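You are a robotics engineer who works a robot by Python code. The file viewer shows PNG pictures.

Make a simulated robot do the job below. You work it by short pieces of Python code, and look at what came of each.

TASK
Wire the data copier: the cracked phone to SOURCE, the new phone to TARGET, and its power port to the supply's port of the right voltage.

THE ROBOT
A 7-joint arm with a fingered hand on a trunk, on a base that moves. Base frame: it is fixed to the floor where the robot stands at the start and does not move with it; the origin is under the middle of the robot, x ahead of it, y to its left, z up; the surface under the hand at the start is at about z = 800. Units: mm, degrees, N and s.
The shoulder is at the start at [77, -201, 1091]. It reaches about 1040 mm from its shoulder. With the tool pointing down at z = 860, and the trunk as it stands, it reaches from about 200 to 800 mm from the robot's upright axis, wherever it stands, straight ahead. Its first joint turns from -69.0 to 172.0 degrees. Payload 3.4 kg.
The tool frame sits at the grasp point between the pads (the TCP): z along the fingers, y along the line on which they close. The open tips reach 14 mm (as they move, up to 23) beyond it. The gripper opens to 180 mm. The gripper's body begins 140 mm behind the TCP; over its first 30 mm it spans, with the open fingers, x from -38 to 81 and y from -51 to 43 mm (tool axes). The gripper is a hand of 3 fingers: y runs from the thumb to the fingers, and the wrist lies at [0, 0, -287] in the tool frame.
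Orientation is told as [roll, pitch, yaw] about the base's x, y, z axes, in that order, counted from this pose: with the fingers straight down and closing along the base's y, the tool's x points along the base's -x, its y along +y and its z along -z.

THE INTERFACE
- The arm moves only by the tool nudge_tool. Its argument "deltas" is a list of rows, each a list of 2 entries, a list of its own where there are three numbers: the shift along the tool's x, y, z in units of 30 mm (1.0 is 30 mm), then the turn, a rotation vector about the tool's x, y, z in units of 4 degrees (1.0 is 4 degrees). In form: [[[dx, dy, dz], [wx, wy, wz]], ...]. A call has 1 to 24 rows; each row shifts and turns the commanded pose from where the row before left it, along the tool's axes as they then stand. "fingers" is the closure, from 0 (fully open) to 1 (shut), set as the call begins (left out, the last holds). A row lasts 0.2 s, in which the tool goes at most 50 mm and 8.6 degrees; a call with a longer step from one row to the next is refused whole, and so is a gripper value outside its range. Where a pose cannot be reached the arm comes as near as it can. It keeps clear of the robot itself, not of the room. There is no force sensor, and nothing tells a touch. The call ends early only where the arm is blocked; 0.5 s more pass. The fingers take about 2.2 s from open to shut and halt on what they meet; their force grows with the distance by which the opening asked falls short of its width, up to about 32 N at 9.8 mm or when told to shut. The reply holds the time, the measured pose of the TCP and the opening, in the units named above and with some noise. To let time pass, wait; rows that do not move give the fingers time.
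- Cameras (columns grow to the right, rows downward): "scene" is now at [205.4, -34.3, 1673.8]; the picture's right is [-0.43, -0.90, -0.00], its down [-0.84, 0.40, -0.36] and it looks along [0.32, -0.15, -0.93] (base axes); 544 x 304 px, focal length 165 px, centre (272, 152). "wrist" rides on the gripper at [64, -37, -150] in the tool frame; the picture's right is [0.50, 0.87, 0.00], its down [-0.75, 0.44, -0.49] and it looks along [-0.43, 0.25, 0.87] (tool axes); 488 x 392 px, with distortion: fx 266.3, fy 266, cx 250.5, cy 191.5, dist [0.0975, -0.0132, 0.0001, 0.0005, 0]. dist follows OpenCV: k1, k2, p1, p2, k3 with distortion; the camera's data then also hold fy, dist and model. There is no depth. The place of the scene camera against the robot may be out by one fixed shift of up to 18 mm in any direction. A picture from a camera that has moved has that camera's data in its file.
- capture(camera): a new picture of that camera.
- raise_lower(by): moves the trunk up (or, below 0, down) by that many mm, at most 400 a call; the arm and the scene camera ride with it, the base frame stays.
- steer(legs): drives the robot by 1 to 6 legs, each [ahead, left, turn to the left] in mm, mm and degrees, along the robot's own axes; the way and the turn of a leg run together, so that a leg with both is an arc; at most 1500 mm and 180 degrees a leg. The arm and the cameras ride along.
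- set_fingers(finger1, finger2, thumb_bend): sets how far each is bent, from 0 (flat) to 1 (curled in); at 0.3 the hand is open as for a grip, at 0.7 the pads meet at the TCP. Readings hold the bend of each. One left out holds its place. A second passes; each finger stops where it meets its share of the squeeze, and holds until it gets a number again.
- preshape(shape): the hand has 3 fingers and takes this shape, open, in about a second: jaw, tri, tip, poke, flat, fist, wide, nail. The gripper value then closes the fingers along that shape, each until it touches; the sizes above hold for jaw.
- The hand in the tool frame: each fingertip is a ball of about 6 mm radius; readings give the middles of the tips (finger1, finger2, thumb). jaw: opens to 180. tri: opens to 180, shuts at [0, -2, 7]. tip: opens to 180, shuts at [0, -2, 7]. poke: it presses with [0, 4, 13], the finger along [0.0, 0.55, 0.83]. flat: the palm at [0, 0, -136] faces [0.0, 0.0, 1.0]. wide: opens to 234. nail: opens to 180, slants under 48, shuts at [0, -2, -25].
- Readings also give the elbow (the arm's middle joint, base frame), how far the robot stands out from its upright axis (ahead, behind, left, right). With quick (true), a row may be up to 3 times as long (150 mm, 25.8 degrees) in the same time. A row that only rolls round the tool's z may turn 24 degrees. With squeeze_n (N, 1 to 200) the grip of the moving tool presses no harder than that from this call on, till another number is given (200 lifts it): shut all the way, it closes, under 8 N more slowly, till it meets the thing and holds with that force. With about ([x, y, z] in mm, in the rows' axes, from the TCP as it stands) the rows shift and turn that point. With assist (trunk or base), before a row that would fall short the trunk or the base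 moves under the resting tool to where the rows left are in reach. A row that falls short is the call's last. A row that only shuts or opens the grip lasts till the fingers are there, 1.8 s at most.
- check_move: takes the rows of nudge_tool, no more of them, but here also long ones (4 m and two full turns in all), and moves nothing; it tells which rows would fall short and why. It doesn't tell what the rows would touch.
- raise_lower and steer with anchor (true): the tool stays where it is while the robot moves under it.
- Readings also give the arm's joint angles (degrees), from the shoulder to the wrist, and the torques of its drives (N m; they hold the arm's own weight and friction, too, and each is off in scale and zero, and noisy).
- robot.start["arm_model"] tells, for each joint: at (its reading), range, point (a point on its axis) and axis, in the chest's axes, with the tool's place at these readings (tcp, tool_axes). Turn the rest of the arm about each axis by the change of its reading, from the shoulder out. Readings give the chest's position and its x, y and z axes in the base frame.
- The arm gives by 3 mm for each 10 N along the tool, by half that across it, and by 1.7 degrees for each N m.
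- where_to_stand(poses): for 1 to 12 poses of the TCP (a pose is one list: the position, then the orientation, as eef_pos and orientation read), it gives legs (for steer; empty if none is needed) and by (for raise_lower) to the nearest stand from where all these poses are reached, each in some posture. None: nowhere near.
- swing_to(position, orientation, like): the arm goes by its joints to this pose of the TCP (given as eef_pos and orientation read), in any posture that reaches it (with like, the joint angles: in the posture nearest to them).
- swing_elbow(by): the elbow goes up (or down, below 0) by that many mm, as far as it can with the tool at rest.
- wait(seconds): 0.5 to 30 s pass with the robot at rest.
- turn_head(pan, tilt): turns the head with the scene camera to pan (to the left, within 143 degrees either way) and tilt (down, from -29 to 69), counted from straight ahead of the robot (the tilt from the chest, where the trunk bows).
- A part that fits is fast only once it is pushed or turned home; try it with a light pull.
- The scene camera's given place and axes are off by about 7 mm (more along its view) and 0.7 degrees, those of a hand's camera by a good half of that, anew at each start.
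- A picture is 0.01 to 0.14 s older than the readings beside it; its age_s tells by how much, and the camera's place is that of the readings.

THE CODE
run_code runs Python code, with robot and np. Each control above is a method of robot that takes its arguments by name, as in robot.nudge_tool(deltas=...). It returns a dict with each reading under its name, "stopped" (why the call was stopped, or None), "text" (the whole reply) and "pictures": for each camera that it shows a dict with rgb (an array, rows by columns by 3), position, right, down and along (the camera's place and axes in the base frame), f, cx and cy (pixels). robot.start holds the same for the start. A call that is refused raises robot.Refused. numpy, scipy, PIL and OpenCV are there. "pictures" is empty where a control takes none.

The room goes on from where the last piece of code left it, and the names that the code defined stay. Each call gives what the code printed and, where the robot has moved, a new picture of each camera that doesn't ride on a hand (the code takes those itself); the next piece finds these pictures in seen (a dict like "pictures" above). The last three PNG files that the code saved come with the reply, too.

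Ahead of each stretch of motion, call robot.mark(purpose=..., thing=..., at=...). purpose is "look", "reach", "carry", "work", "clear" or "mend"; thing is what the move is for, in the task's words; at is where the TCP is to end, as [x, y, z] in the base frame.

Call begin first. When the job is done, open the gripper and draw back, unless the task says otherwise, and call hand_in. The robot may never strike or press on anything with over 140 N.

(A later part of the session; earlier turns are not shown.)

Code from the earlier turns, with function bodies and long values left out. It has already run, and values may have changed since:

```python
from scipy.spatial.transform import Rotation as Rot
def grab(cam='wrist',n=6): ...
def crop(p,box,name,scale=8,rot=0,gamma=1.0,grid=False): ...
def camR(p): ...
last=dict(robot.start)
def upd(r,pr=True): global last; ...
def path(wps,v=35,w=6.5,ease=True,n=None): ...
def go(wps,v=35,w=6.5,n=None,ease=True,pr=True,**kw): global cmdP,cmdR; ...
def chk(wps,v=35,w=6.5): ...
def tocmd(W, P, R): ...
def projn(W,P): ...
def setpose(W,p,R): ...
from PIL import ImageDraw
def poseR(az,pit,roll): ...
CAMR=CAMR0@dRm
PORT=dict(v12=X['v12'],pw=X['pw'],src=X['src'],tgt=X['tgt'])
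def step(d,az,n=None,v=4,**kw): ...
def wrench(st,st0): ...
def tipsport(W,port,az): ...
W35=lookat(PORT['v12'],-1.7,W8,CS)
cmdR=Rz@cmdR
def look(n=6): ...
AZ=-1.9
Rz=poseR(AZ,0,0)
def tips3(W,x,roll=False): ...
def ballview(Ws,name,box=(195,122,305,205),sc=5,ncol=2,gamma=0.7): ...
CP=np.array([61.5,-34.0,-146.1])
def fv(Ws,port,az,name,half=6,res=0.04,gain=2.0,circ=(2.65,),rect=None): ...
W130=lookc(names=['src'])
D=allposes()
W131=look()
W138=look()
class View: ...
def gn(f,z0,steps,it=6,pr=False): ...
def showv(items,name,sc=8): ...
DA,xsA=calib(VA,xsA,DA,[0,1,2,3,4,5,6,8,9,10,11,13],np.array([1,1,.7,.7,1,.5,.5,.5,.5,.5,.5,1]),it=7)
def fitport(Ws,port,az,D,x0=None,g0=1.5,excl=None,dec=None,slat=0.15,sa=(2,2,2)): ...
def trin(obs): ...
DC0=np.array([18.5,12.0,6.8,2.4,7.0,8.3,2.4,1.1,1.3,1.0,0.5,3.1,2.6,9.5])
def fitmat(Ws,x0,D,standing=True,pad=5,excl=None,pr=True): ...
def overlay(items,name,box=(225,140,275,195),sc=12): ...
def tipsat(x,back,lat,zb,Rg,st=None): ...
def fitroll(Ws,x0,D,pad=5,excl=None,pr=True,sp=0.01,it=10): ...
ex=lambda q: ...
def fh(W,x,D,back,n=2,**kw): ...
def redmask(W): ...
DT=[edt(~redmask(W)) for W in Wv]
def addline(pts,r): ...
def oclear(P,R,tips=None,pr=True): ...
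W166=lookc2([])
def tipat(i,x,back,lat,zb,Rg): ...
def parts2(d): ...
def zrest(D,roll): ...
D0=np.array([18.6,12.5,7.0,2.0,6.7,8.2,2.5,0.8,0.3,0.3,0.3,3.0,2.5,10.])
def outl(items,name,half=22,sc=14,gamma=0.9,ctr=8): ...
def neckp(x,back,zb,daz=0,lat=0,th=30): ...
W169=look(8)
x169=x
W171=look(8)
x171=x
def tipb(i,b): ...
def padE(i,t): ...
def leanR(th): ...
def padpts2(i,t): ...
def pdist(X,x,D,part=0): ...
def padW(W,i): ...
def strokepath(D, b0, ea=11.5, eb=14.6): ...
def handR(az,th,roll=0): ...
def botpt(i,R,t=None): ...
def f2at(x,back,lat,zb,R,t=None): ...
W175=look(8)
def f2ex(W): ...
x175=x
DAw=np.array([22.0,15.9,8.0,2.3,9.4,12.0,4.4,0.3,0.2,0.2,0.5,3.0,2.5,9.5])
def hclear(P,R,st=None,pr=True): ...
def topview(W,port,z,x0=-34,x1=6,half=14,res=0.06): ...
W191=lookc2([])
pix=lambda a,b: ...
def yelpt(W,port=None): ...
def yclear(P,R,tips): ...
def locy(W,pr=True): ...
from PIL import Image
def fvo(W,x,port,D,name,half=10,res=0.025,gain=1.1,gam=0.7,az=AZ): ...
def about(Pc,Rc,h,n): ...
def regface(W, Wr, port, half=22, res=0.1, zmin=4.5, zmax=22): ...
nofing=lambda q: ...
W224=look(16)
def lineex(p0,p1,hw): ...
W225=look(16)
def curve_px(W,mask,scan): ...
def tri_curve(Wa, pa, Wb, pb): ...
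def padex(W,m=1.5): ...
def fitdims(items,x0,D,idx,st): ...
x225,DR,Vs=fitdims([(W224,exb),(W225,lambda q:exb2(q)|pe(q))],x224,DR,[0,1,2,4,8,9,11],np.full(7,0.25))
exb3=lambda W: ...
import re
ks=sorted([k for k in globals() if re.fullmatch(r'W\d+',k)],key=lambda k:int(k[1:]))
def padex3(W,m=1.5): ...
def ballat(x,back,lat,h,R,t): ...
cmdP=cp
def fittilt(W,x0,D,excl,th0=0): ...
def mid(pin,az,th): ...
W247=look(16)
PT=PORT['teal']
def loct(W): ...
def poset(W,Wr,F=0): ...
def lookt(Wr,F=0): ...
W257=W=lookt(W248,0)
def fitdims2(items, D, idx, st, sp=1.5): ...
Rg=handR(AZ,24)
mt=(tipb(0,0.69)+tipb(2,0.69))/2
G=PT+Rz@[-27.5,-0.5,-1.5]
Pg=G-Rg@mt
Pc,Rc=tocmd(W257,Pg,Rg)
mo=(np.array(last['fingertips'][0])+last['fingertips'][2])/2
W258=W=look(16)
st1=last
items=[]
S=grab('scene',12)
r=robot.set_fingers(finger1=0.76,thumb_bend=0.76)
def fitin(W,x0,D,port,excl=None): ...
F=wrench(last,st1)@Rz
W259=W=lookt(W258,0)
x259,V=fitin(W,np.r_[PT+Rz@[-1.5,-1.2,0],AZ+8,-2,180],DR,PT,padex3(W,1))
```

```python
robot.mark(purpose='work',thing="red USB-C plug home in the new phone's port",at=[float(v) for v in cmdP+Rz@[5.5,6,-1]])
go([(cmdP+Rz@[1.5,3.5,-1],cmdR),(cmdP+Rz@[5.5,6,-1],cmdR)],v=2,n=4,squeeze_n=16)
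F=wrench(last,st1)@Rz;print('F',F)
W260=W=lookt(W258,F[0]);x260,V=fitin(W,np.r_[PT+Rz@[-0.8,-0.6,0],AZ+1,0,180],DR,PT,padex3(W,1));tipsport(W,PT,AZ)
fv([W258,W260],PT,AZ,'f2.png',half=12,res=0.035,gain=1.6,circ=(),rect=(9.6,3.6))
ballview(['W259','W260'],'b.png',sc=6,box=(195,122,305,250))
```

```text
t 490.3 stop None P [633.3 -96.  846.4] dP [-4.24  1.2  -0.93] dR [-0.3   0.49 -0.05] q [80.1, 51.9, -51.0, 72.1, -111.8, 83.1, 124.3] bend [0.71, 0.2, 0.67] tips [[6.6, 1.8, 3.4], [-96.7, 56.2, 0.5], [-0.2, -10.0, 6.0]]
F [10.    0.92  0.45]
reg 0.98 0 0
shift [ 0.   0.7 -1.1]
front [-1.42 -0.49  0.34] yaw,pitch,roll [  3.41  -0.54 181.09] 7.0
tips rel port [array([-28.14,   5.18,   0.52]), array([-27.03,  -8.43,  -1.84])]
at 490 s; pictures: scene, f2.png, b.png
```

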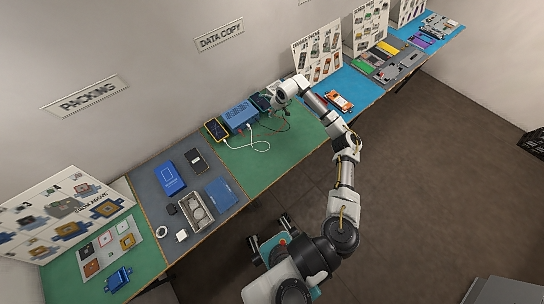

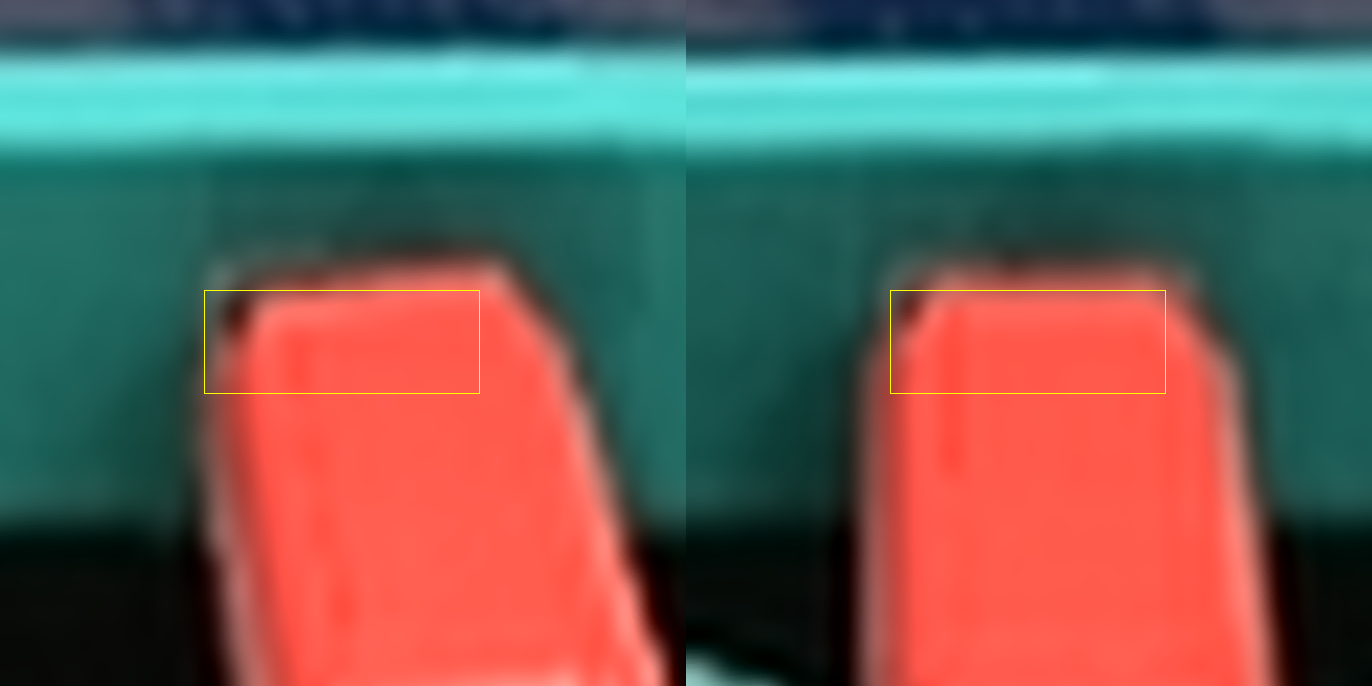

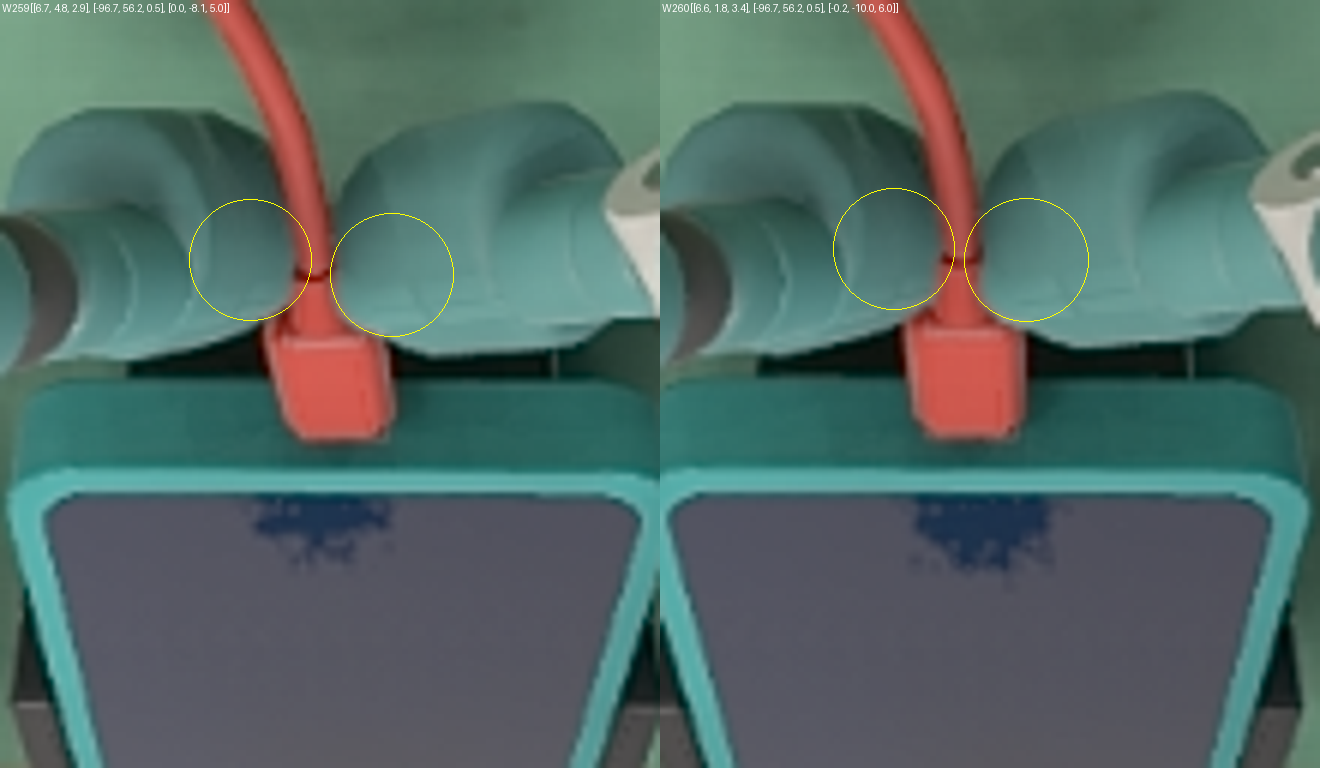

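```python
step([4.5,2.7,0],AZ,n=3)
F=wrench(last,st1)@Rz;print('F',F)
W261=W=lookt(W258,F[0]);x261,V=fitin(W,np.r_[PT+Rz@[-0.8,-0.4,0],AZ,0,180],DR,PT,padex3(W,1));tipsport(W,PT,AZ)
fv([W260,W261],PT,AZ,'f2.png',half=12,res=0.035,gain=1.6,circ=(),rect=(9.6,3.6))
ballview(['W260','W261'],'b.png',sc=6,box=(195,122,305,250))
```

```text
t 491.2 stop None P [635.6 -93.4 845.5] dP [-6.53  1.25 -1.83] dR [-0.26  0.71 -0.08] q [80.5, 51.1, -51.2, 71.5, -112.2, 83.3, 124.5] bend [0.71, 0.2, 0.67] tips [[6.7, 0.6, 2.9], [-96.7, 56.2, 0.5], [0.8, -11.7, 6.0]]
F [15.36  2.07  1.3 ]
reg 0.97 0 0
shift [ 0.   1.9 -1.6]
front [-0.76 -0.41  0.32] yaw,pitch,roll [  0.32  -0.19 179.75] 7.3
tips rel port [array([-26.72,   6.91,   0.2 ]), array([-26.35,  -6.69,  -3.04])]
at 491 s; pictures: scene, f2.png, b.png
```

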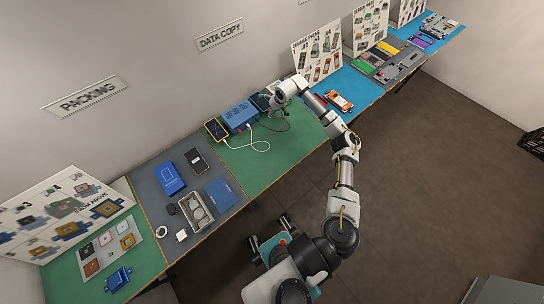

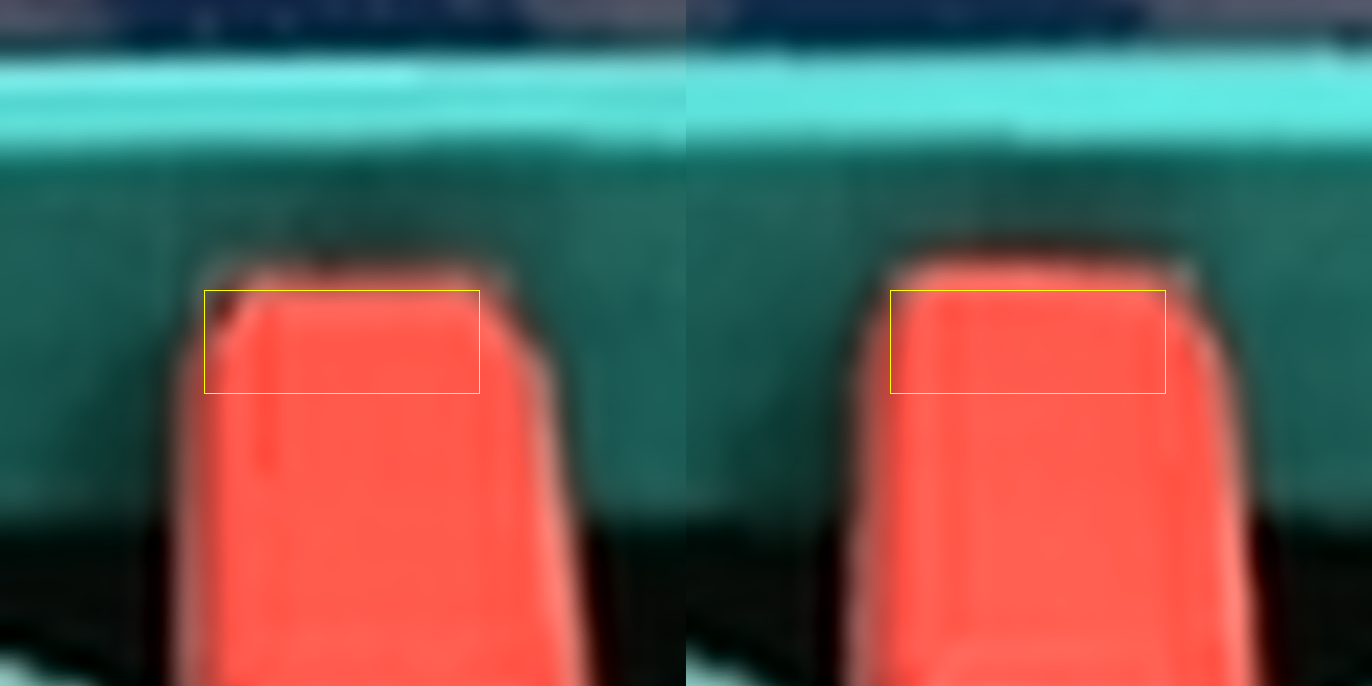

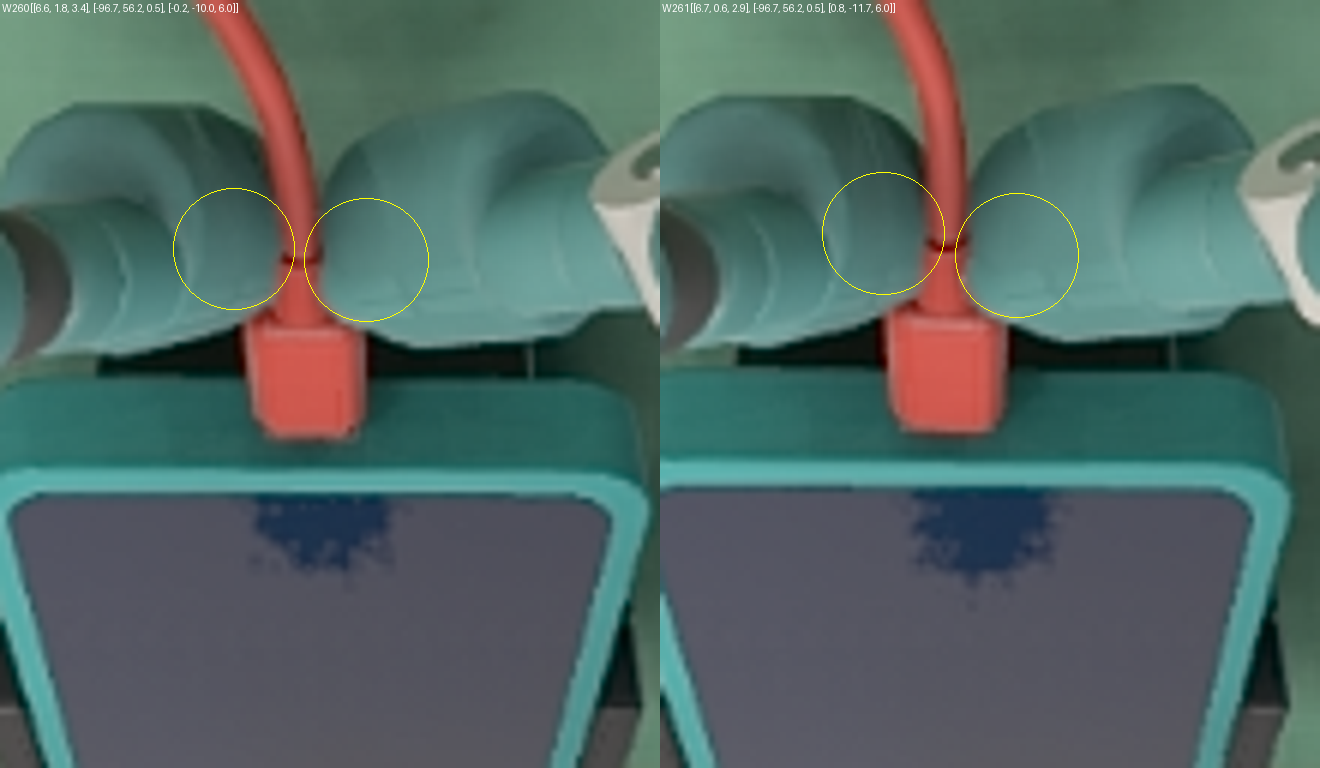

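```python
step([3.0,0.7,-0.2],AZ,n=2)
F=wrench(last,st1)@Rz;print('F',F)
W262=W=lookt(W258,F[0]);x262,V=fitin(W,x261,DR,PT,padex3(W,1));tipsport(W,PT,AZ)
fv([W261,W262],PT,AZ,'f2.png',half=12,res=0.035,gain=1.6,circ=(),rect=(9.6,3.6))
```

```text
t 491.9 stop None P [635.8 -93.7 844.8] dP [-9.35  0.35 -2.33] dR [-0.36  0.9  -0.35] q [80.6, 50.8, -51.3, 71.2, -112.4, 83.5, 124.5] bend [0.71, 0.2, 0.66] tips [[7.5, 0.4, 2.6], [-96.7, 56.2, 0.5], [0.2, -13.5, 6.3]]
F [18.24  2.02  2.72]
reg 0.96 0 0
shift [-0.   2.5 -2.3]
front [-0.07 -0.37 -0.36] yaw,pitch,roll [  1.35   0.97 180.38] 8.6
tips rel port [array([-25.78,   7.8 ,  -0.75]), array([-24.78,  -7.89,  -4.36])]
at 492 s; pictures: scene, f2.png
```

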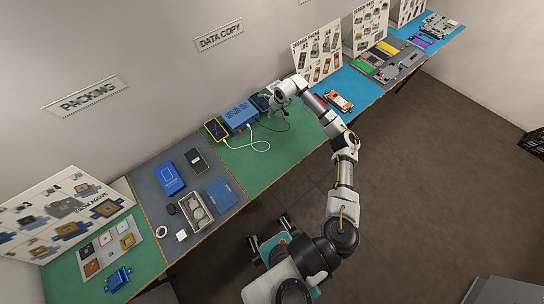

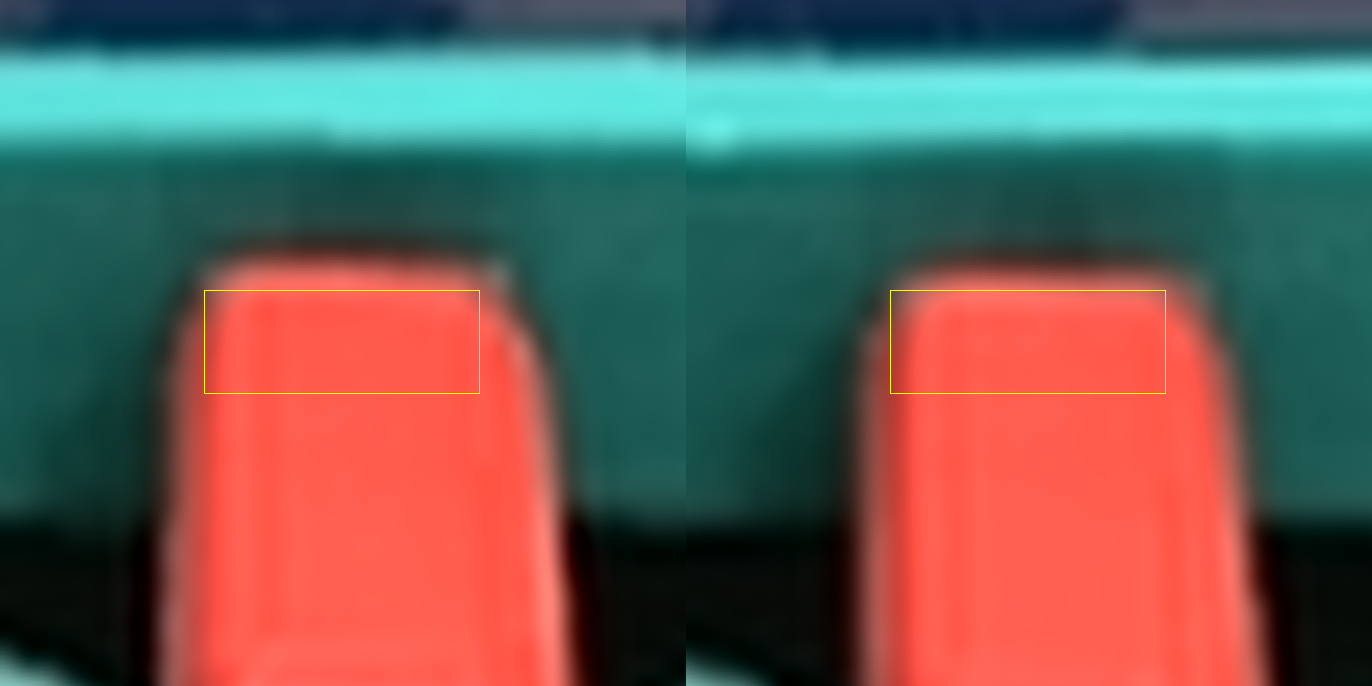

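```python
robot.mark(purpose='clear',thing='red USB-C plug',at=[float(v) for v in cmdP+Rz@[-25,0,50]])
step([-7.5,-1.5,0],AZ,n=3)
F=wrench(last,st1)@Rz;print('F',F)
r=robot.set_fingers(finger1=0.62,thumb_bend=0.62);upd(r)
W263=W=lookt(W258,0);x263,V=fitin(W,x261,DR,PT,padex3(W,1));tipsport(W,PT,AZ)
fv([W258,W262,W263],PT,AZ,'f2.png',half=11,res=0.045,gain=1.6,circ=(),rect=(9.6,3.6))
ballview(['W262','W263'],'b.png',sc=6,box=(195,122,305,250))
```

```text
t 492.8 stop None P [634.2 -92.1 845. ] dP [-3.4   3.2  -2.13] dR [-0.32  0.63 -0.08] q [80.2, 51.6, -51.1, 72.2, -112.1, 83.1, 124.7] bend [0.71, 0.2, 0.67] tips [[5.4, 1.0, 3.1], [-96.7, 56.2, 0.5], [0.6, -10.7, 5.7]]
F [7.26 1.91 2.91]
t 494.2 stop None P [636.7 -92.2 846.2] dP [-0.9   3.1  -0.93] dR [-0.33  0.27  0.09] q [80.1, 51.6, -51.0, 72.2, -112.0, 82.8, 124.4] bend [0.62, 0.2, 0.62] tips [[21.0, 11.8, 6.9], [-96.7, 56.2, 0.5], [-0.3, -25.3, 6.7]]
reg 0.97 0 0
shift [-0.   0.9 -0.3]
front [-0.84 -0.35  0.39] yaw,pitch,roll [  0.2    0.38 179.46] 7.3
tips rel port [array([-29.44,  25.31,  -5.13]), array([-29.4 , -17.47,  -4.92])]
at 494 s; pictures: scene, f2.png, b.png
```

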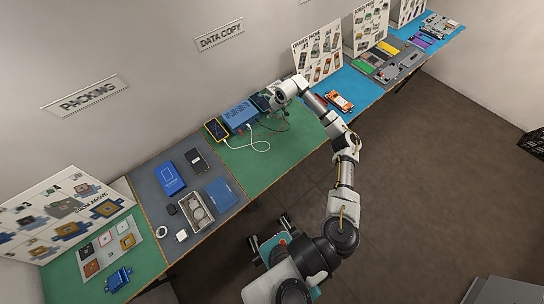

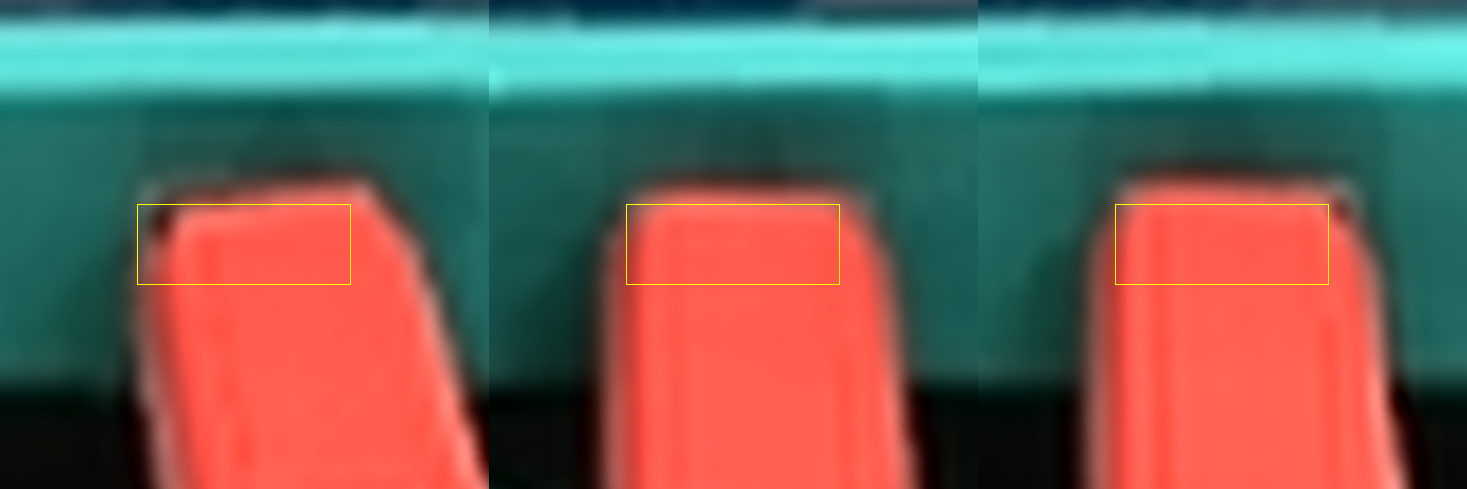

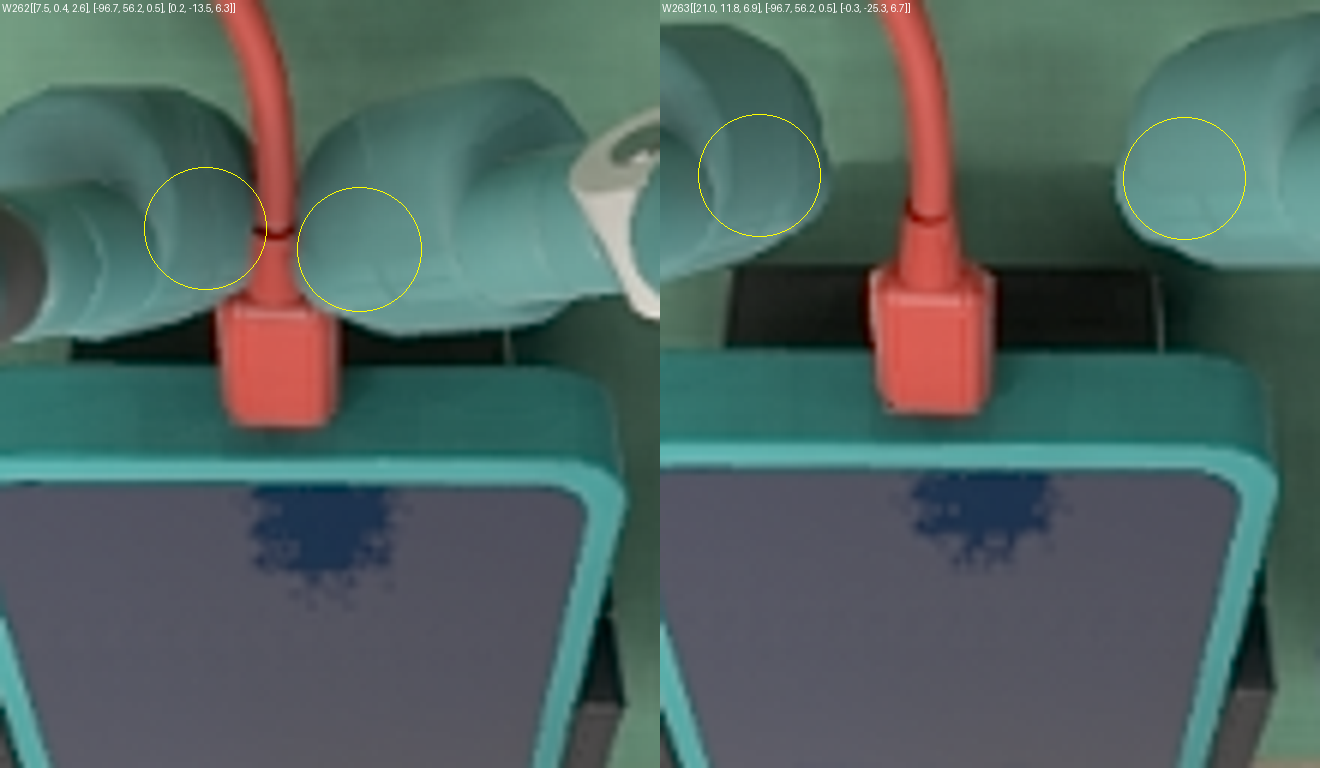

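```python
print('residual F',wrench(last,st1)@Rz)
it=[]
for k in['169','170','171','175','176']:
    Wk=globals()['W'+k];x_=globals()['x'+k];print(k,x_)
it=[(W175,x175,padex3(W175)),(W169,x169,padex3(W169)),(W171,x171,padex3(W171))]
xs,dWA,Vs=fitdims2(it,DAw,[0,1,2,4,8,9],np.full(6,0.25))
showv([(V,x,dWA) for V,x in zip(Vs,xs)],'v.png',sc=9)
T=[]
for k in ['W190','W191','W196','W224','W225','W247','W166','W163']:
    Wk=globals()[k]
    for p in('src','tgt','pw'):
        uv=projn(Wk,PORT[p]-Rz@[10,0,0])[0];c=Rz.T@(Wk['position']-PORT[p])
        if 20<uv[0]<468 and 20<uv[1]<372:
            u,v=np.round(uv).astype(int);a=np.pad(np.clip(Wk['rgb'],0,255),((40,40),(40,40),(0,0)))[v+10:v+70,u+10:u+70];im=Image.fromarray(((a/255)**.7*255).astype(np.uint8)).resize((300,300),Image.BICUBIC);ImageDraw.Draw(im).text((2,2),f'{k} {p} {c.round()}',fill=(255,255,0));T.append(np.array(im))
while len(T)%5:T.append(T[0]*0)
Image.fromarray(np.vstack([np.hstack(T[i:i+5]) for i in range(0,len(T),5)])).save('m.png')
```

```text
residual F [-0.05 -0.    0.27]
169 [379.08  11.89 808.8   83.99   0.    90.  ]
170 [367.38  12.16 806.83  85.51   0.    23.  ]
171 [378.94  12.23 808.8   87.03   0.    90.  ]
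175 [384.29  19.36 808.8   83.73   0.    90.  ]
176 [372.95  22.25 805.24  83.     0.     2.55]
[384.29  18.98 808.95  83.52   0.83  88.22]
[379.14  11.78 808.96  83.11   3.05  88.04]
[378.84  12.09 808.99  85.61   1.87  93.46]
[21.22 15.82  7.72  2.3  10.13 12.    4.4   0.3  -0.08  2.04  0.5   3.    2.5   9.5 ]
[0.13 0.12 0.06 0.2  0.07 0.08]
10.485128665072171
at 494 s; pictures: v.png, m.png
```

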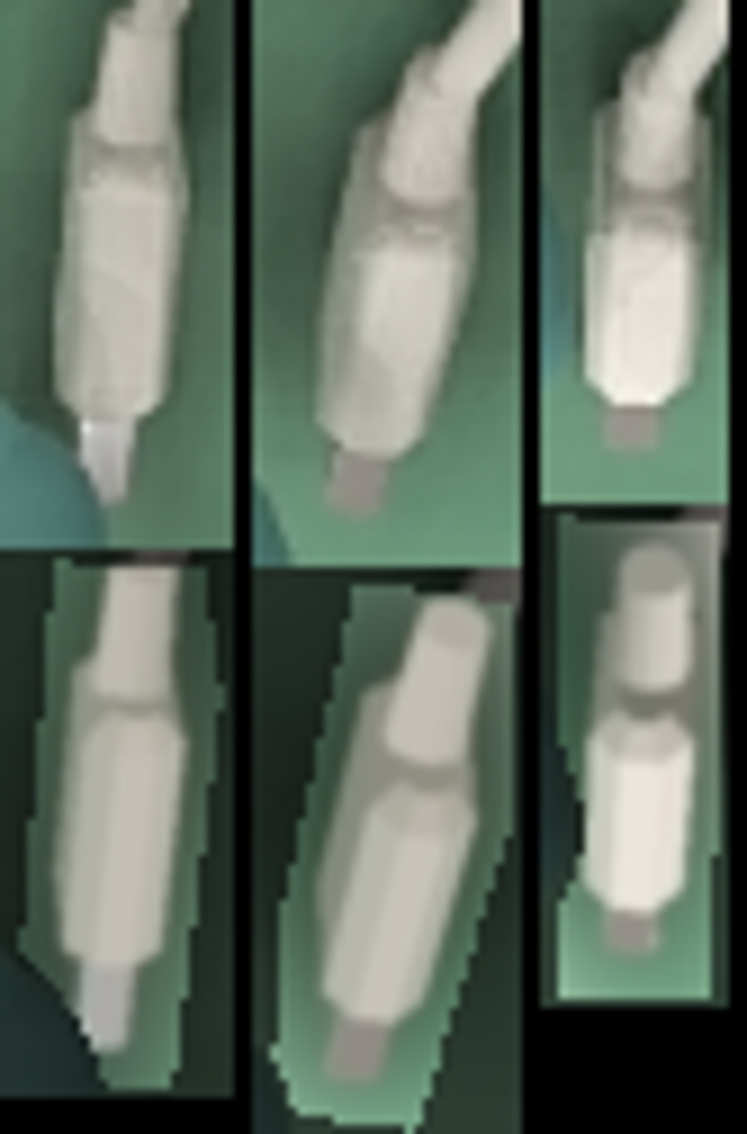

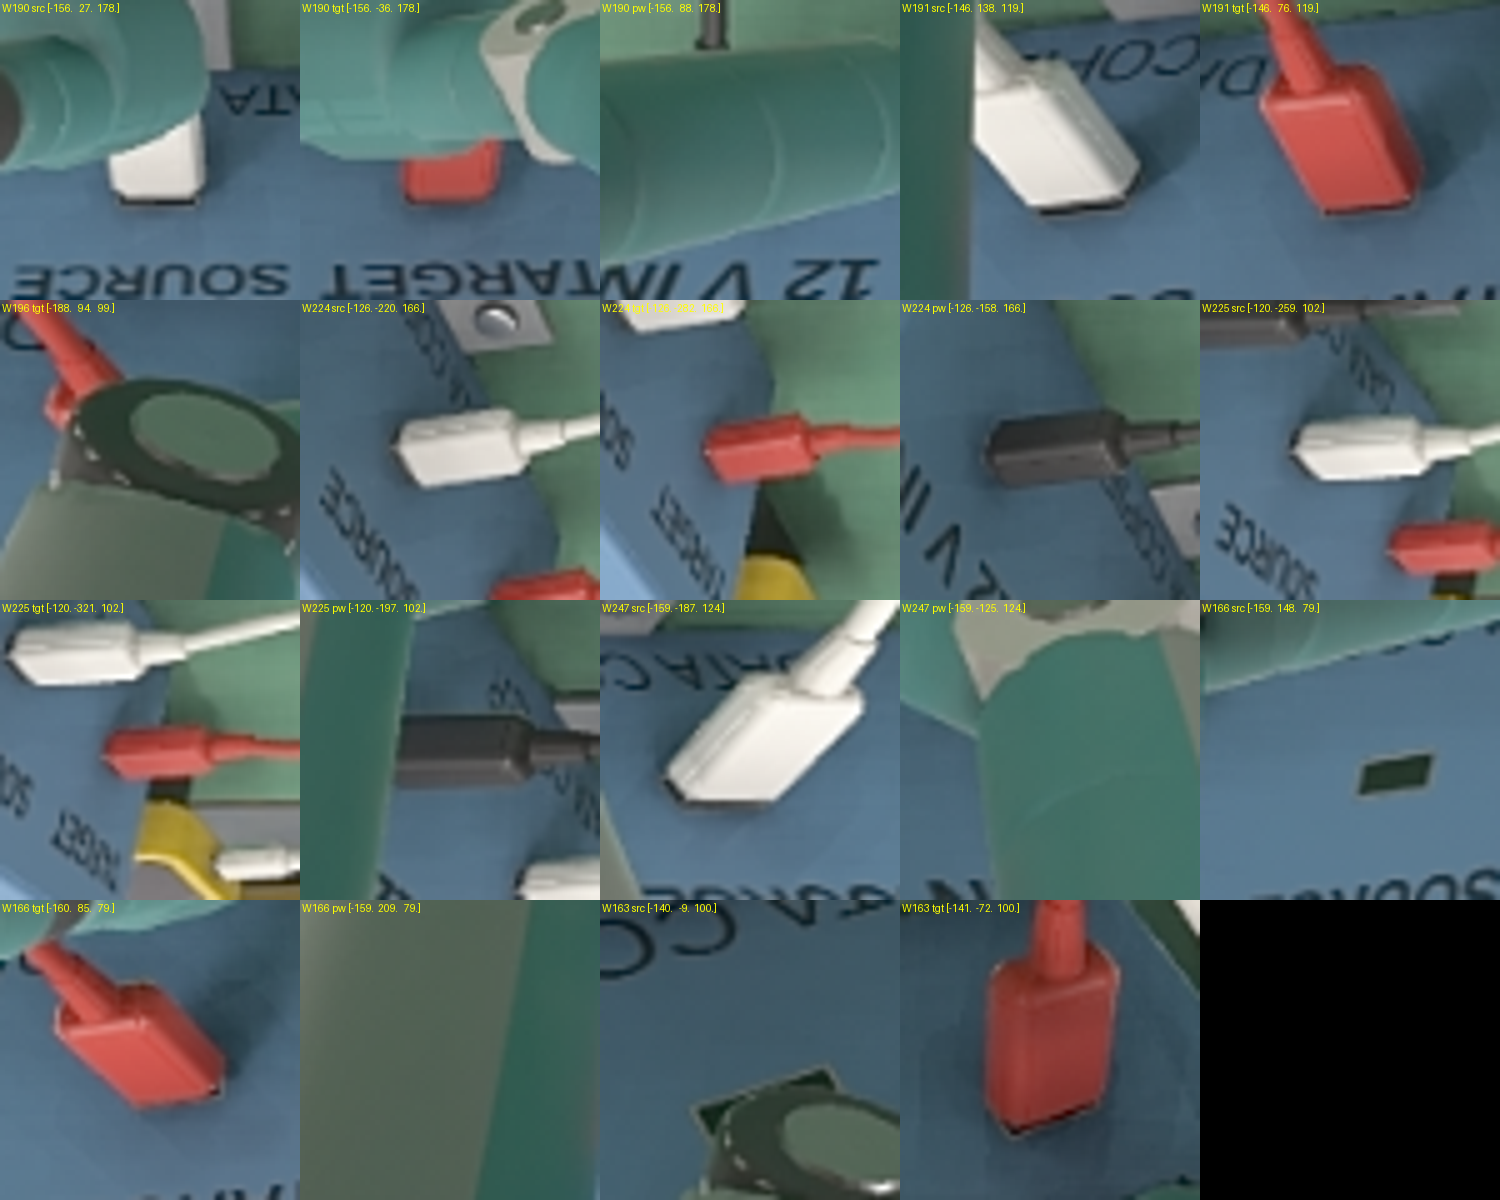

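```python
T=[]
for k in ks+['W%d'%i for i in range(232,264)]:
    n=int(k[1:]);Wk=globals().get(k)
    if not isinstance(Wk,dict) or 'rgb' not in Wk: continue
    for p,n0 in(('v12',34),('pw',129)):
        if n<n0: continue
        try: uv=projn(Wk,PORT[p]-Rz@[6,0,0])[0]
        except Exception: continue
        c=Rz.T@(Wk['position']-PORT[p])
        if not(15<uv[0]<473 and 15<uv[1]<377) or np.linalg.norm(c)>330 or (PORT[p]-Wk['position'])@camR(Wk)[:,2]<0: continue
        u,v=np.round(uv).astype(int);a=np.pad(np.clip(Wk['rgb'],0,255),((40,40),(40,40),(0,0)))[v+15:v+65,u+15:u+65]
        if a[22:28,22:28].mean()>60 or a[22:28,22:28,1].mean()>1.25*a[22:28,22:28,0].mean()+4: continue
        im=Image.fromarray(((a/255)**.55*255).astype(np.uint8)).resize((300,300),Image.BICUBIC);ImageDraw.Draw(im).text((2,2),f'{k} {p} {c.round()}',fill=(255,255,0));T.append(np.array(im))
print(len(T))
T=T[:20]
while len(T)%5:T.append(T[0]*0)
Image.fromarray(np.vstack([np.hstack(T[i:i+5]) for i in range(0,len(T),5)])).save('m.png')
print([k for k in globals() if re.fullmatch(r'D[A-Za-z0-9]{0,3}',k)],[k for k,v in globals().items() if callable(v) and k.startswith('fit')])
```

```text
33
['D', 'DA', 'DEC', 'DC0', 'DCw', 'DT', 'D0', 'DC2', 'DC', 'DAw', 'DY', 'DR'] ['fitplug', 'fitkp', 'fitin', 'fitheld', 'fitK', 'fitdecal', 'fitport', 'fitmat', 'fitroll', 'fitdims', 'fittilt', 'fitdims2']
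at 494 s; pictures: m.png
```

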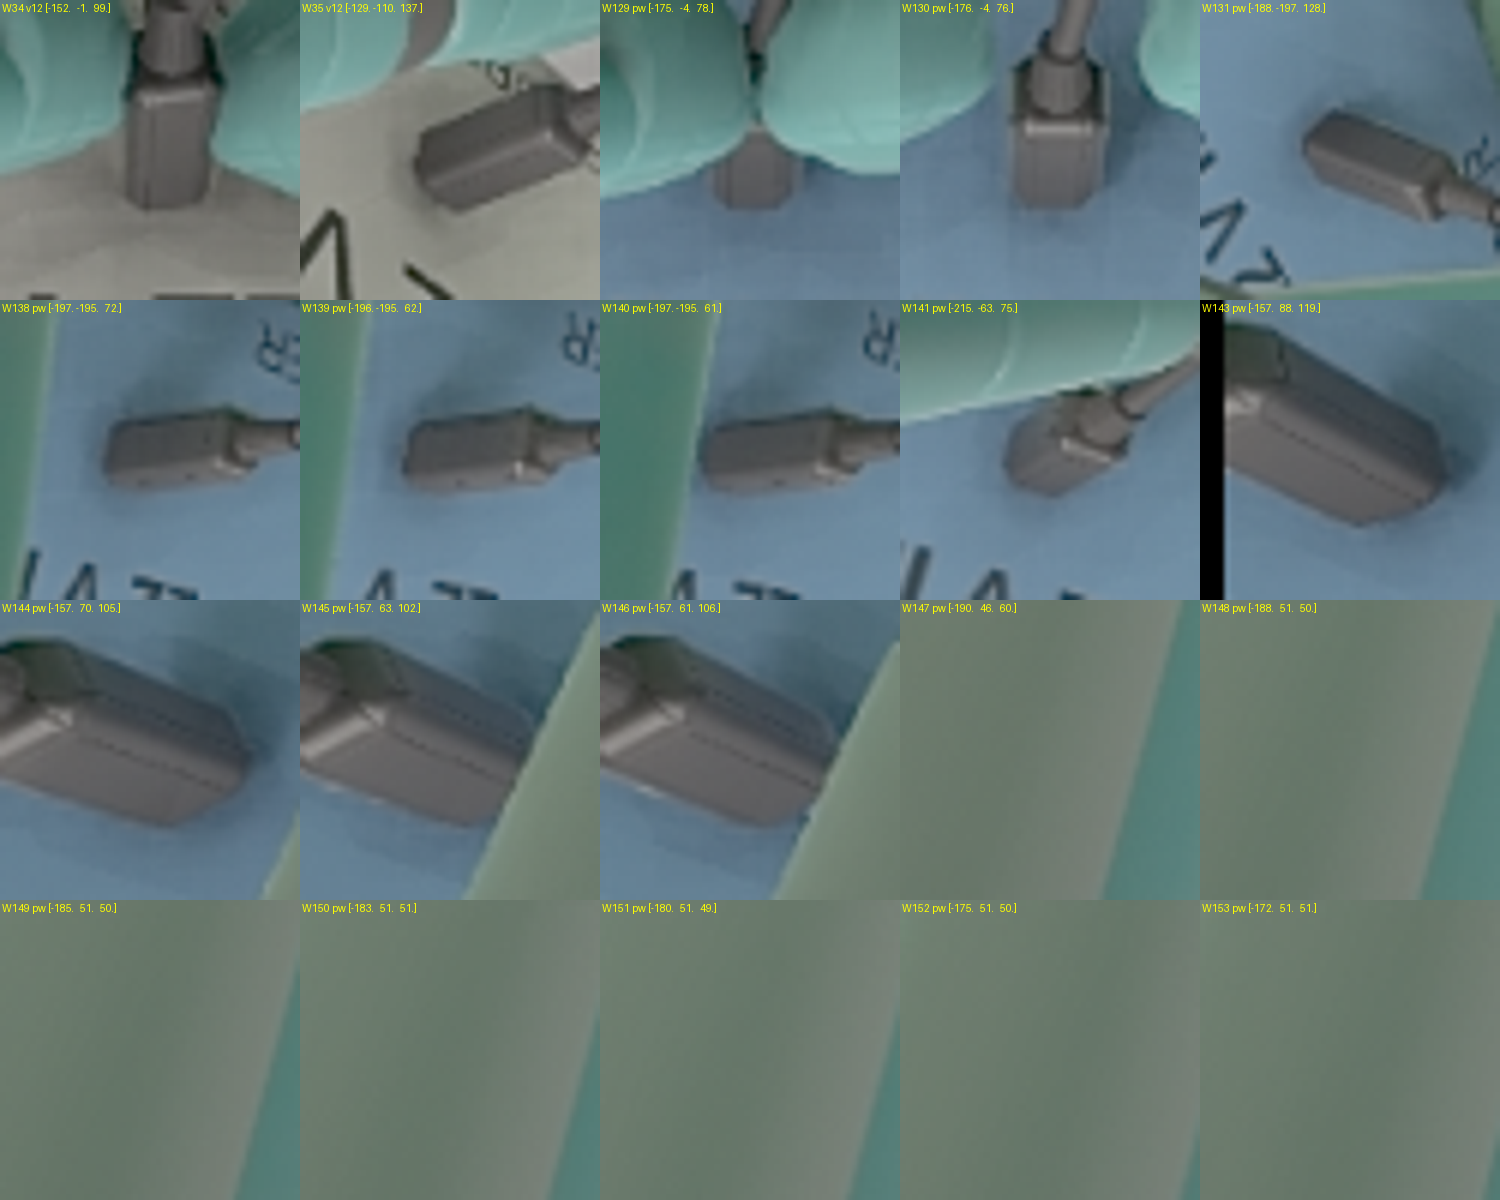

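```python
print(D,D0,DT,DC0)
def fitin2(Ws,D,port,g0=1.0,y0=0,p0=2,r0=180,slat=0.2,excl=None,cf=None):
    x0=np.r_[port+Rz@[-g0,0,0],AZ+y0,p0,r0];d=D.copy();d[4]=0.3 if False else d[4]
    for it in range(2):
        Vs=[View(W,x0,d=d,pad=4,excl=excl(W) if excl else None) for W in Ws];EQ=parts2(d)
        def X(z): return np.r_[x0[:3]+Rz@z[:3],x0[3:]+z[3:]]
        def f(z):
            x=X(z);Rx=poseR(*x[3:]);p=list(((port+Rz@[3.5,0,0]-x[:3])@Rx)[1:]/slat)+[(x[3]-AZ)/5,x[4]/5,(x[5]-r0)/8]
            return np.r_[np.concatenate([V.res(x,EQ) for V in Vs]),np.repeat(p,16)/4*2.5]
        z,r,sg=gn(f,np.zeros(6),np.array([.3,.15,.15,.7,.7,1.2]),it=7);x0=X(z)
    print('front',Rz.T@(x0[:3]-port),'ypr',x0[3:]-[AZ,0,0],'rms',(r.std()*6).round(1));return x0,Vs
items=[]
for nm,Ws,D_,p in(('blk v12',[W35],D,'v12'),('blk pw',[W131,W138,W224],D,'pw'),('redA',[W166,W191,W224,W225],DA,'tgt'),('whiteA',[W224,W225,W247],dWA,'src')):
    print(nm,end=' ');x,Vs=fitin2(Ws,D_,PORT[p]);items+=[(V,x,D_) for V in Vs[:2]]
showv(items,'v.png',sc=5)
```

```text
{'yel': (array([641.6 , 227.87, 845.5 ]), array([[-0.81,  0.26,  0.52],
       [ 0.57,  0.19,  0.8 ],
       [ 0.11,  0.95, -0.31]])), 'yel_': (array([606.62, 229.03, 860.5 ]), array([[-0.81,  0.26,  0.52],
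       [ 0.57,  0.19,  0.8 ],
       [ 0.11,  0.95, -0.31]])), 'tgt': (array([639.39, 123.28, 846.25]), array([[-0.81,  0.26,  0.52],
       [ 0.57,  0.19,  0.8 ],
       [ 0.11,  0.95, -0.31]])), 'tgt_': (array([604.41, 124.45, 861.25]), array([[-0.81,  0.26,  0.52],
       [ 0.57,  0.19,  0.8 ],
       [ 0.11,  0.95, -0.31]])), 'src': (array([637.  ,  61.03, 846.68]), array([[-0.81,  0.26,  0.52],
       [ 0.57,  0.19,  0.8 ],
       [ 0.11,  0.95, -0.31]])), 'src_': (array([602.02,  62.19, 861.68]), array([[-0.81,  0.26,  0.52],
       [ 0.57,  0.19,  0.8 ],
       [ 0.11,  0.95, -0.31]])), 'teal': (array([ 631.7 , -103.63,  846.37]), array([[-0.81,  0.26,  0.52],
       [ 0.57,  0.19,  0.8 ],
       [ 0.11,  0.95, -0.31]])), 'teal_': (array([ 596.72, -102.47,  861.37]), array([[-0.81,  0.26,  0.52],
       [ 0.57,  0.19,  0.8 ],
       [ 0.11,  0.95, -0.31]])), 'rA': (array([503.  , -60.17, 814.94]), array([[-0.25, -0.89,  0.38],
       [-0.8 ,  0.41,  0.44],
       [-0.55, -0.2 , -0.81]])), 'rC': (array([542.84, -64.49, 813.69]), array([[-0.24, -0.89,  0.38],
       [-0.8 ,  0.4 ,  0.44],
       [-0.55, -0.2 , -0.81]])), 'wA': (array([374.79, -13.35, 816.17]), array([[-0.01, -0.97,  0.24],
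       [-0.84,  0.14,  0.53],
       [-0.55, -0.2 , -0.81]])), 'wC': (array([413.84,  -5.78, 814.3 ]), array([[-0.02, -0.97,  0.25],
       [-0.84,  0.16,  0.52],
       [-0.55, -0.2 , -0.81]]))} [18.6 12.5  7.   2.   6.7  8.2  2.5  0.8  0.3  0.3  0.3  3.   2.5 10. ] [array([[ 62.24,  61.52,  60.81, ..., 295.17, 296.14, 297.11],
       [ 61.55,  60.83,  60.11, ..., 294.92, 295.89, 296.86],
       [ 60.88,  60.14,  59.41, ..., 294.68, 295.65, 296.62],
       ...,
       [303.95, 303.29, 302.63, ..., 360.81, 361.58, 362.35],
       [304.7 , 304.04, 303.38, ..., 361.45, 362.22, 362.99],
       [305.45, 304.8 , 304.14, ..., 362.09, 362.86, 363.63]], shape=(392, 488)), array([[ 94.  ,  93.  ,  92.  , ..., 299.28, 300.26, 301.24],
       [ 94.01,  93.01,  92.01, ..., 299.08, 300.06, 301.04],
       [ 94.02,  93.02,  92.02, ..., 298.88, 299.86, 300.84],
       ...,
       [310.16, 309.59, 309.02, ..., 385.92, 386.66, 387.41],
       [310.98, 310.41, 309.84, ..., 386.59, 387.33, 388.07],
       [311.8 , 311.23, 310.66, ..., 387.26, 388.  , 388.74]], shape=(392, 488)), array([[100.  , 100.  , 100.  , ..., 267.37, 268.22, 269.08],
       [ 99.  ,  99.  ,  99.  , ..., 266.85, 267.71, 268.57],
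       [ 98.  ,  98.  ,  98.  , ..., 266.34, 267.2 , 268.06],
       ...,
       [279.02, 279.01, 279.  , ..., 311.1 , 311.85, 312.6 ],
       [280.02, 280.01, 280.  , ..., 311.76, 312.51, 313.26],
       [281.02, 281.01, 281.  , ..., 312.42, 313.17, 313.92]], shape=(392, 488)), array([[117.  , 116.  , 115.  , ..., 321.7 , 322.61, 323.51],
       [117.  , 116.  , 115.  , ..., 321.28, 322.19, 323.1 ],
       [117.02, 116.02, 115.02, ..., 320.86, 321.77, 322.68],
       ...,
       [317.  , 316.4 , 315.8 , ..., 387.01, 387.77, 388.53],
       [317.8 , 317.2 , 316.6 , ..., 387.67, 388.43, 389.18],
       [318.6 , 318.  , 317.41, ..., 388.33, 389.08, 389.84]], shape=(392, 488)), array([[119.  , 118.  , 117.  , ..., 277.76, 278.73, 279.69],
       [119.  , 118.  , 117.  , ..., 277.5 , 278.47, 279.44],
       [119.02, 118.02, 117.02, ..., 277.25, 278.21, 279.18],
       ...,
       [320.65, 320.04, 319.43, ..., 370.62, 371.34, 372.07],
       [321.44, 320.83, 320.22, ..., 371.31, 372.03, 372.76],
       [322.23, 321.62, 321.01, ..., 372.01, 372.73, 373.45]], shape=(392, 488))] [18.5 12.   6.8  2.4  7.   8.3  2.4  1.1  1.3  1.   0.5  3.1  2.6  9.5]
blk v12 Traceback (most recent call last):
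  File "code455", line 14, in <module>
    print(nm,end=' ');x,Vs=fitin2(Ws,D_,PORT[p]);items+=[(V,x,D_) for V in Vs[:2]]
                           ~~~~~~^^^^^^^^^^^^^^^
  File "code455", line 3, in fitin2
    x0=np.r_[port+Rz@[-g0,0,0],AZ+y0,p0,r0];d=D.copy();d[4]=0.3 if False else d[4]
                                                                              ~^^^
KeyError: 4
at 494 s; pictures: none, as the robot has not moved
```

```python
DB=np.array([24,11,11,1.6,1,5.5,5.5,2.7,0.6,0.8,0.2,3.1,2.6,9.5])
def fitin3(Ws,D,port,idx=(0,1,2),g0=1.0,p0=2,r0=180):
    x0=np.r_[port+Rz@[-g0,0,0],AZ,p0,r0];d0=D.copy();idx=list(idx)
    for it in range(3):
        Vs=[View(W,x0,d=d0,pad=4) for W in Ws]
        def X(z): d=d0.copy();d[idx]+=z[6:];return np.r_[x0[:3]+Rz@z[:3],x0[3:]+z[3:6]],d
        def f(z):
            x,d=X(z);EQ=parts2(d);Rx=poseR(*x[3:]);p=list(((port+Rz@[3.5,0,0]-x[:3])@Rx)[1:]/0.2)+[(x[3]-AZ)/5,x[4]/5,(x[5]-r0)/20]+list(z[6:]/2)
            return np.r_[np.concatenate([V.res(x,EQ) for V in Vs]),np.repeat(p,16)/4*2.5]
        z,r,sg=gn(f,np.zeros(6+len(idx)),np.r_[.3,.15,.15,.7,.7,1.2,[.25]*len(idx)],it=6);x0,d0=X(z)
    print('front',Rz.T@(x0[:3]-port),'ypr',x0[3:]-[AZ,0,0],d0[idx],'rms',(r.std()*6).round(1));return x0,d0,Vs
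items=[]
x,DB,Vs=fitin3([W130,W131,W138,W224],DB,PORT['pw']);items+=[(V,x,DB) for V in Vs[1:3]]
x,d_,Vs=fitin3([W35],DB,PORT['v12'],idx=());items+=[(V,x,d_) for V in Vs]
for nm,Ws,D_,p in(('redA',[W166,W191,W224,W225],DA,'tgt'),('whiteA',[W224,W225,W247],dWA,'src')):
    D_=D_.copy();D_[4]=1.0;D_[8]=max(D_[8],0.1)
    print(nm,end=' ');x,Vs=fitin2(Ws,D_,PORT[p]);items+=[(V,x,D_) for V in Vs[-2:]]
showv(items,'v.png',sc=5)
```

```text
front [-0.18  0.01  0.18] ypr [  0.52   0.55 176.25] [22.17  9.19  9.68] rms 3.8
front [-1.36  0.82  0.2 ] ypr [ -5.13   1.17 187.6 ] [] rms 6.3
redA front [-1.21 -0.12  0.3 ] ypr [  0.02   3.33 177.91] rms 6.4
whiteA front [-2.58  0.74 -0.4 ] ypr [  0.24   3.12 183.39] rms 8.8
at 494 s; pictures: v.png
```

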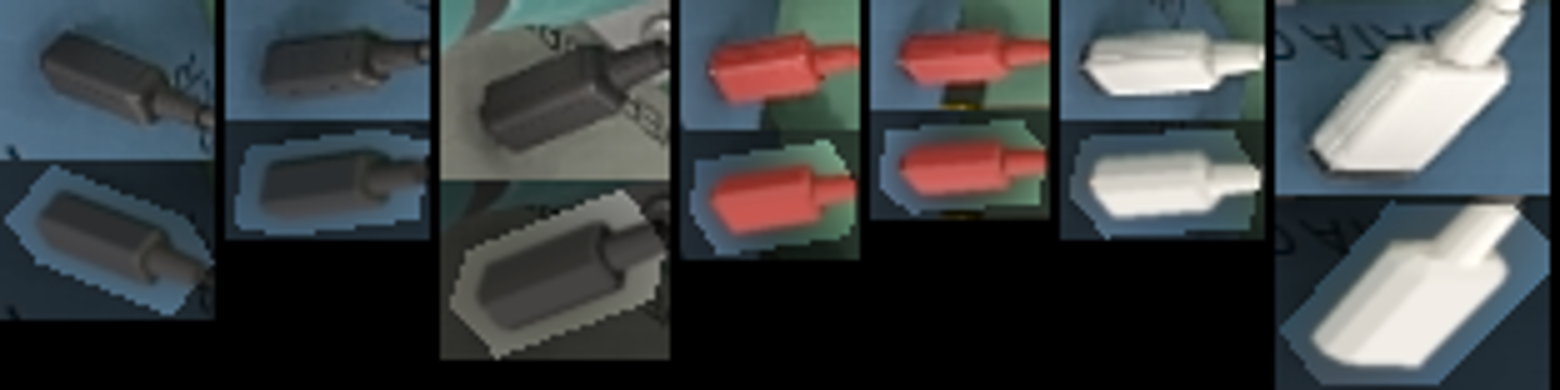

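```python
Rt=handR(-25,18);Pt=np.array([612,-205,893.])
wps=[(cmdP+Rz@[-8,-3,40],cmdR),(Pt,Rt)]
for p,r_ in path(wps,v=18,w=5)[::2]: print(p.round(),end=' ');hclear(p,r_)
chk(wps,v=18,w=5)
Wt=dict(W263);setpose(Wt,Pt+Rt@CP,Rt@CAMR);print(projn(Wt,np.array([PORT['v12'],PORT['v12']-Rz@[25,0,0],PT])),Rz.T@(Wt['position']-PORT['v12']))
```

```text
[636. -95. 854.] {'mat': (33.8, 26), 'cop': (38.3, 1), 'yel': (243.6, 6), 'teal': (21.8, 0), 'sup': (44.4, 27)}
[631. -97. 885.] {'mat': (64.6, 26), 'cop': (43.9, 1), 'yel': (252.5, 2), 'teal': (33.2, 0), 'sup': (46.7, 27)}
[ 625. -107.  890.] {'mat': (69.4, 26), 'cop': (52.2, 1), 'yel': (260.7, 5), 'teal': (39.0, 0), 'sup': (48.1, 27)}
[ 620. -134.  892.] {'mat': (71.8, 26), 'cop': (72.9, 2), 'yel': (282.2, 7), 'teal': (42.2, 0), 'sup': (44.8, 26)}
[ 615. -176.  893.] {'mat': (73.2, 26), 'cop': (108.2, 2), 'yel': (316.2, 7), 'teal': (45.6, 1), 'sup': (37.0, 0)}
[ 612. -205.  893.] {'mat': (73.6, 26), 'cop': (131.6, 4), 'yel': (341.2, 7), 'teal': (54.9, 1), 'sup': (33.8, 1)}
every row is in reach
fingertips at the last pose, as now bent (base frame): [[611.0, -179.0, 882.0], [707.0, -246.0, 926.0], [593.0, -218.0, 882.0]]
[[211.04 181.78]
 [196.41 162.39]
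 [410.92 119.69]] [-144.23   99.46  169.76]
at 494 s; pictures: scene
```

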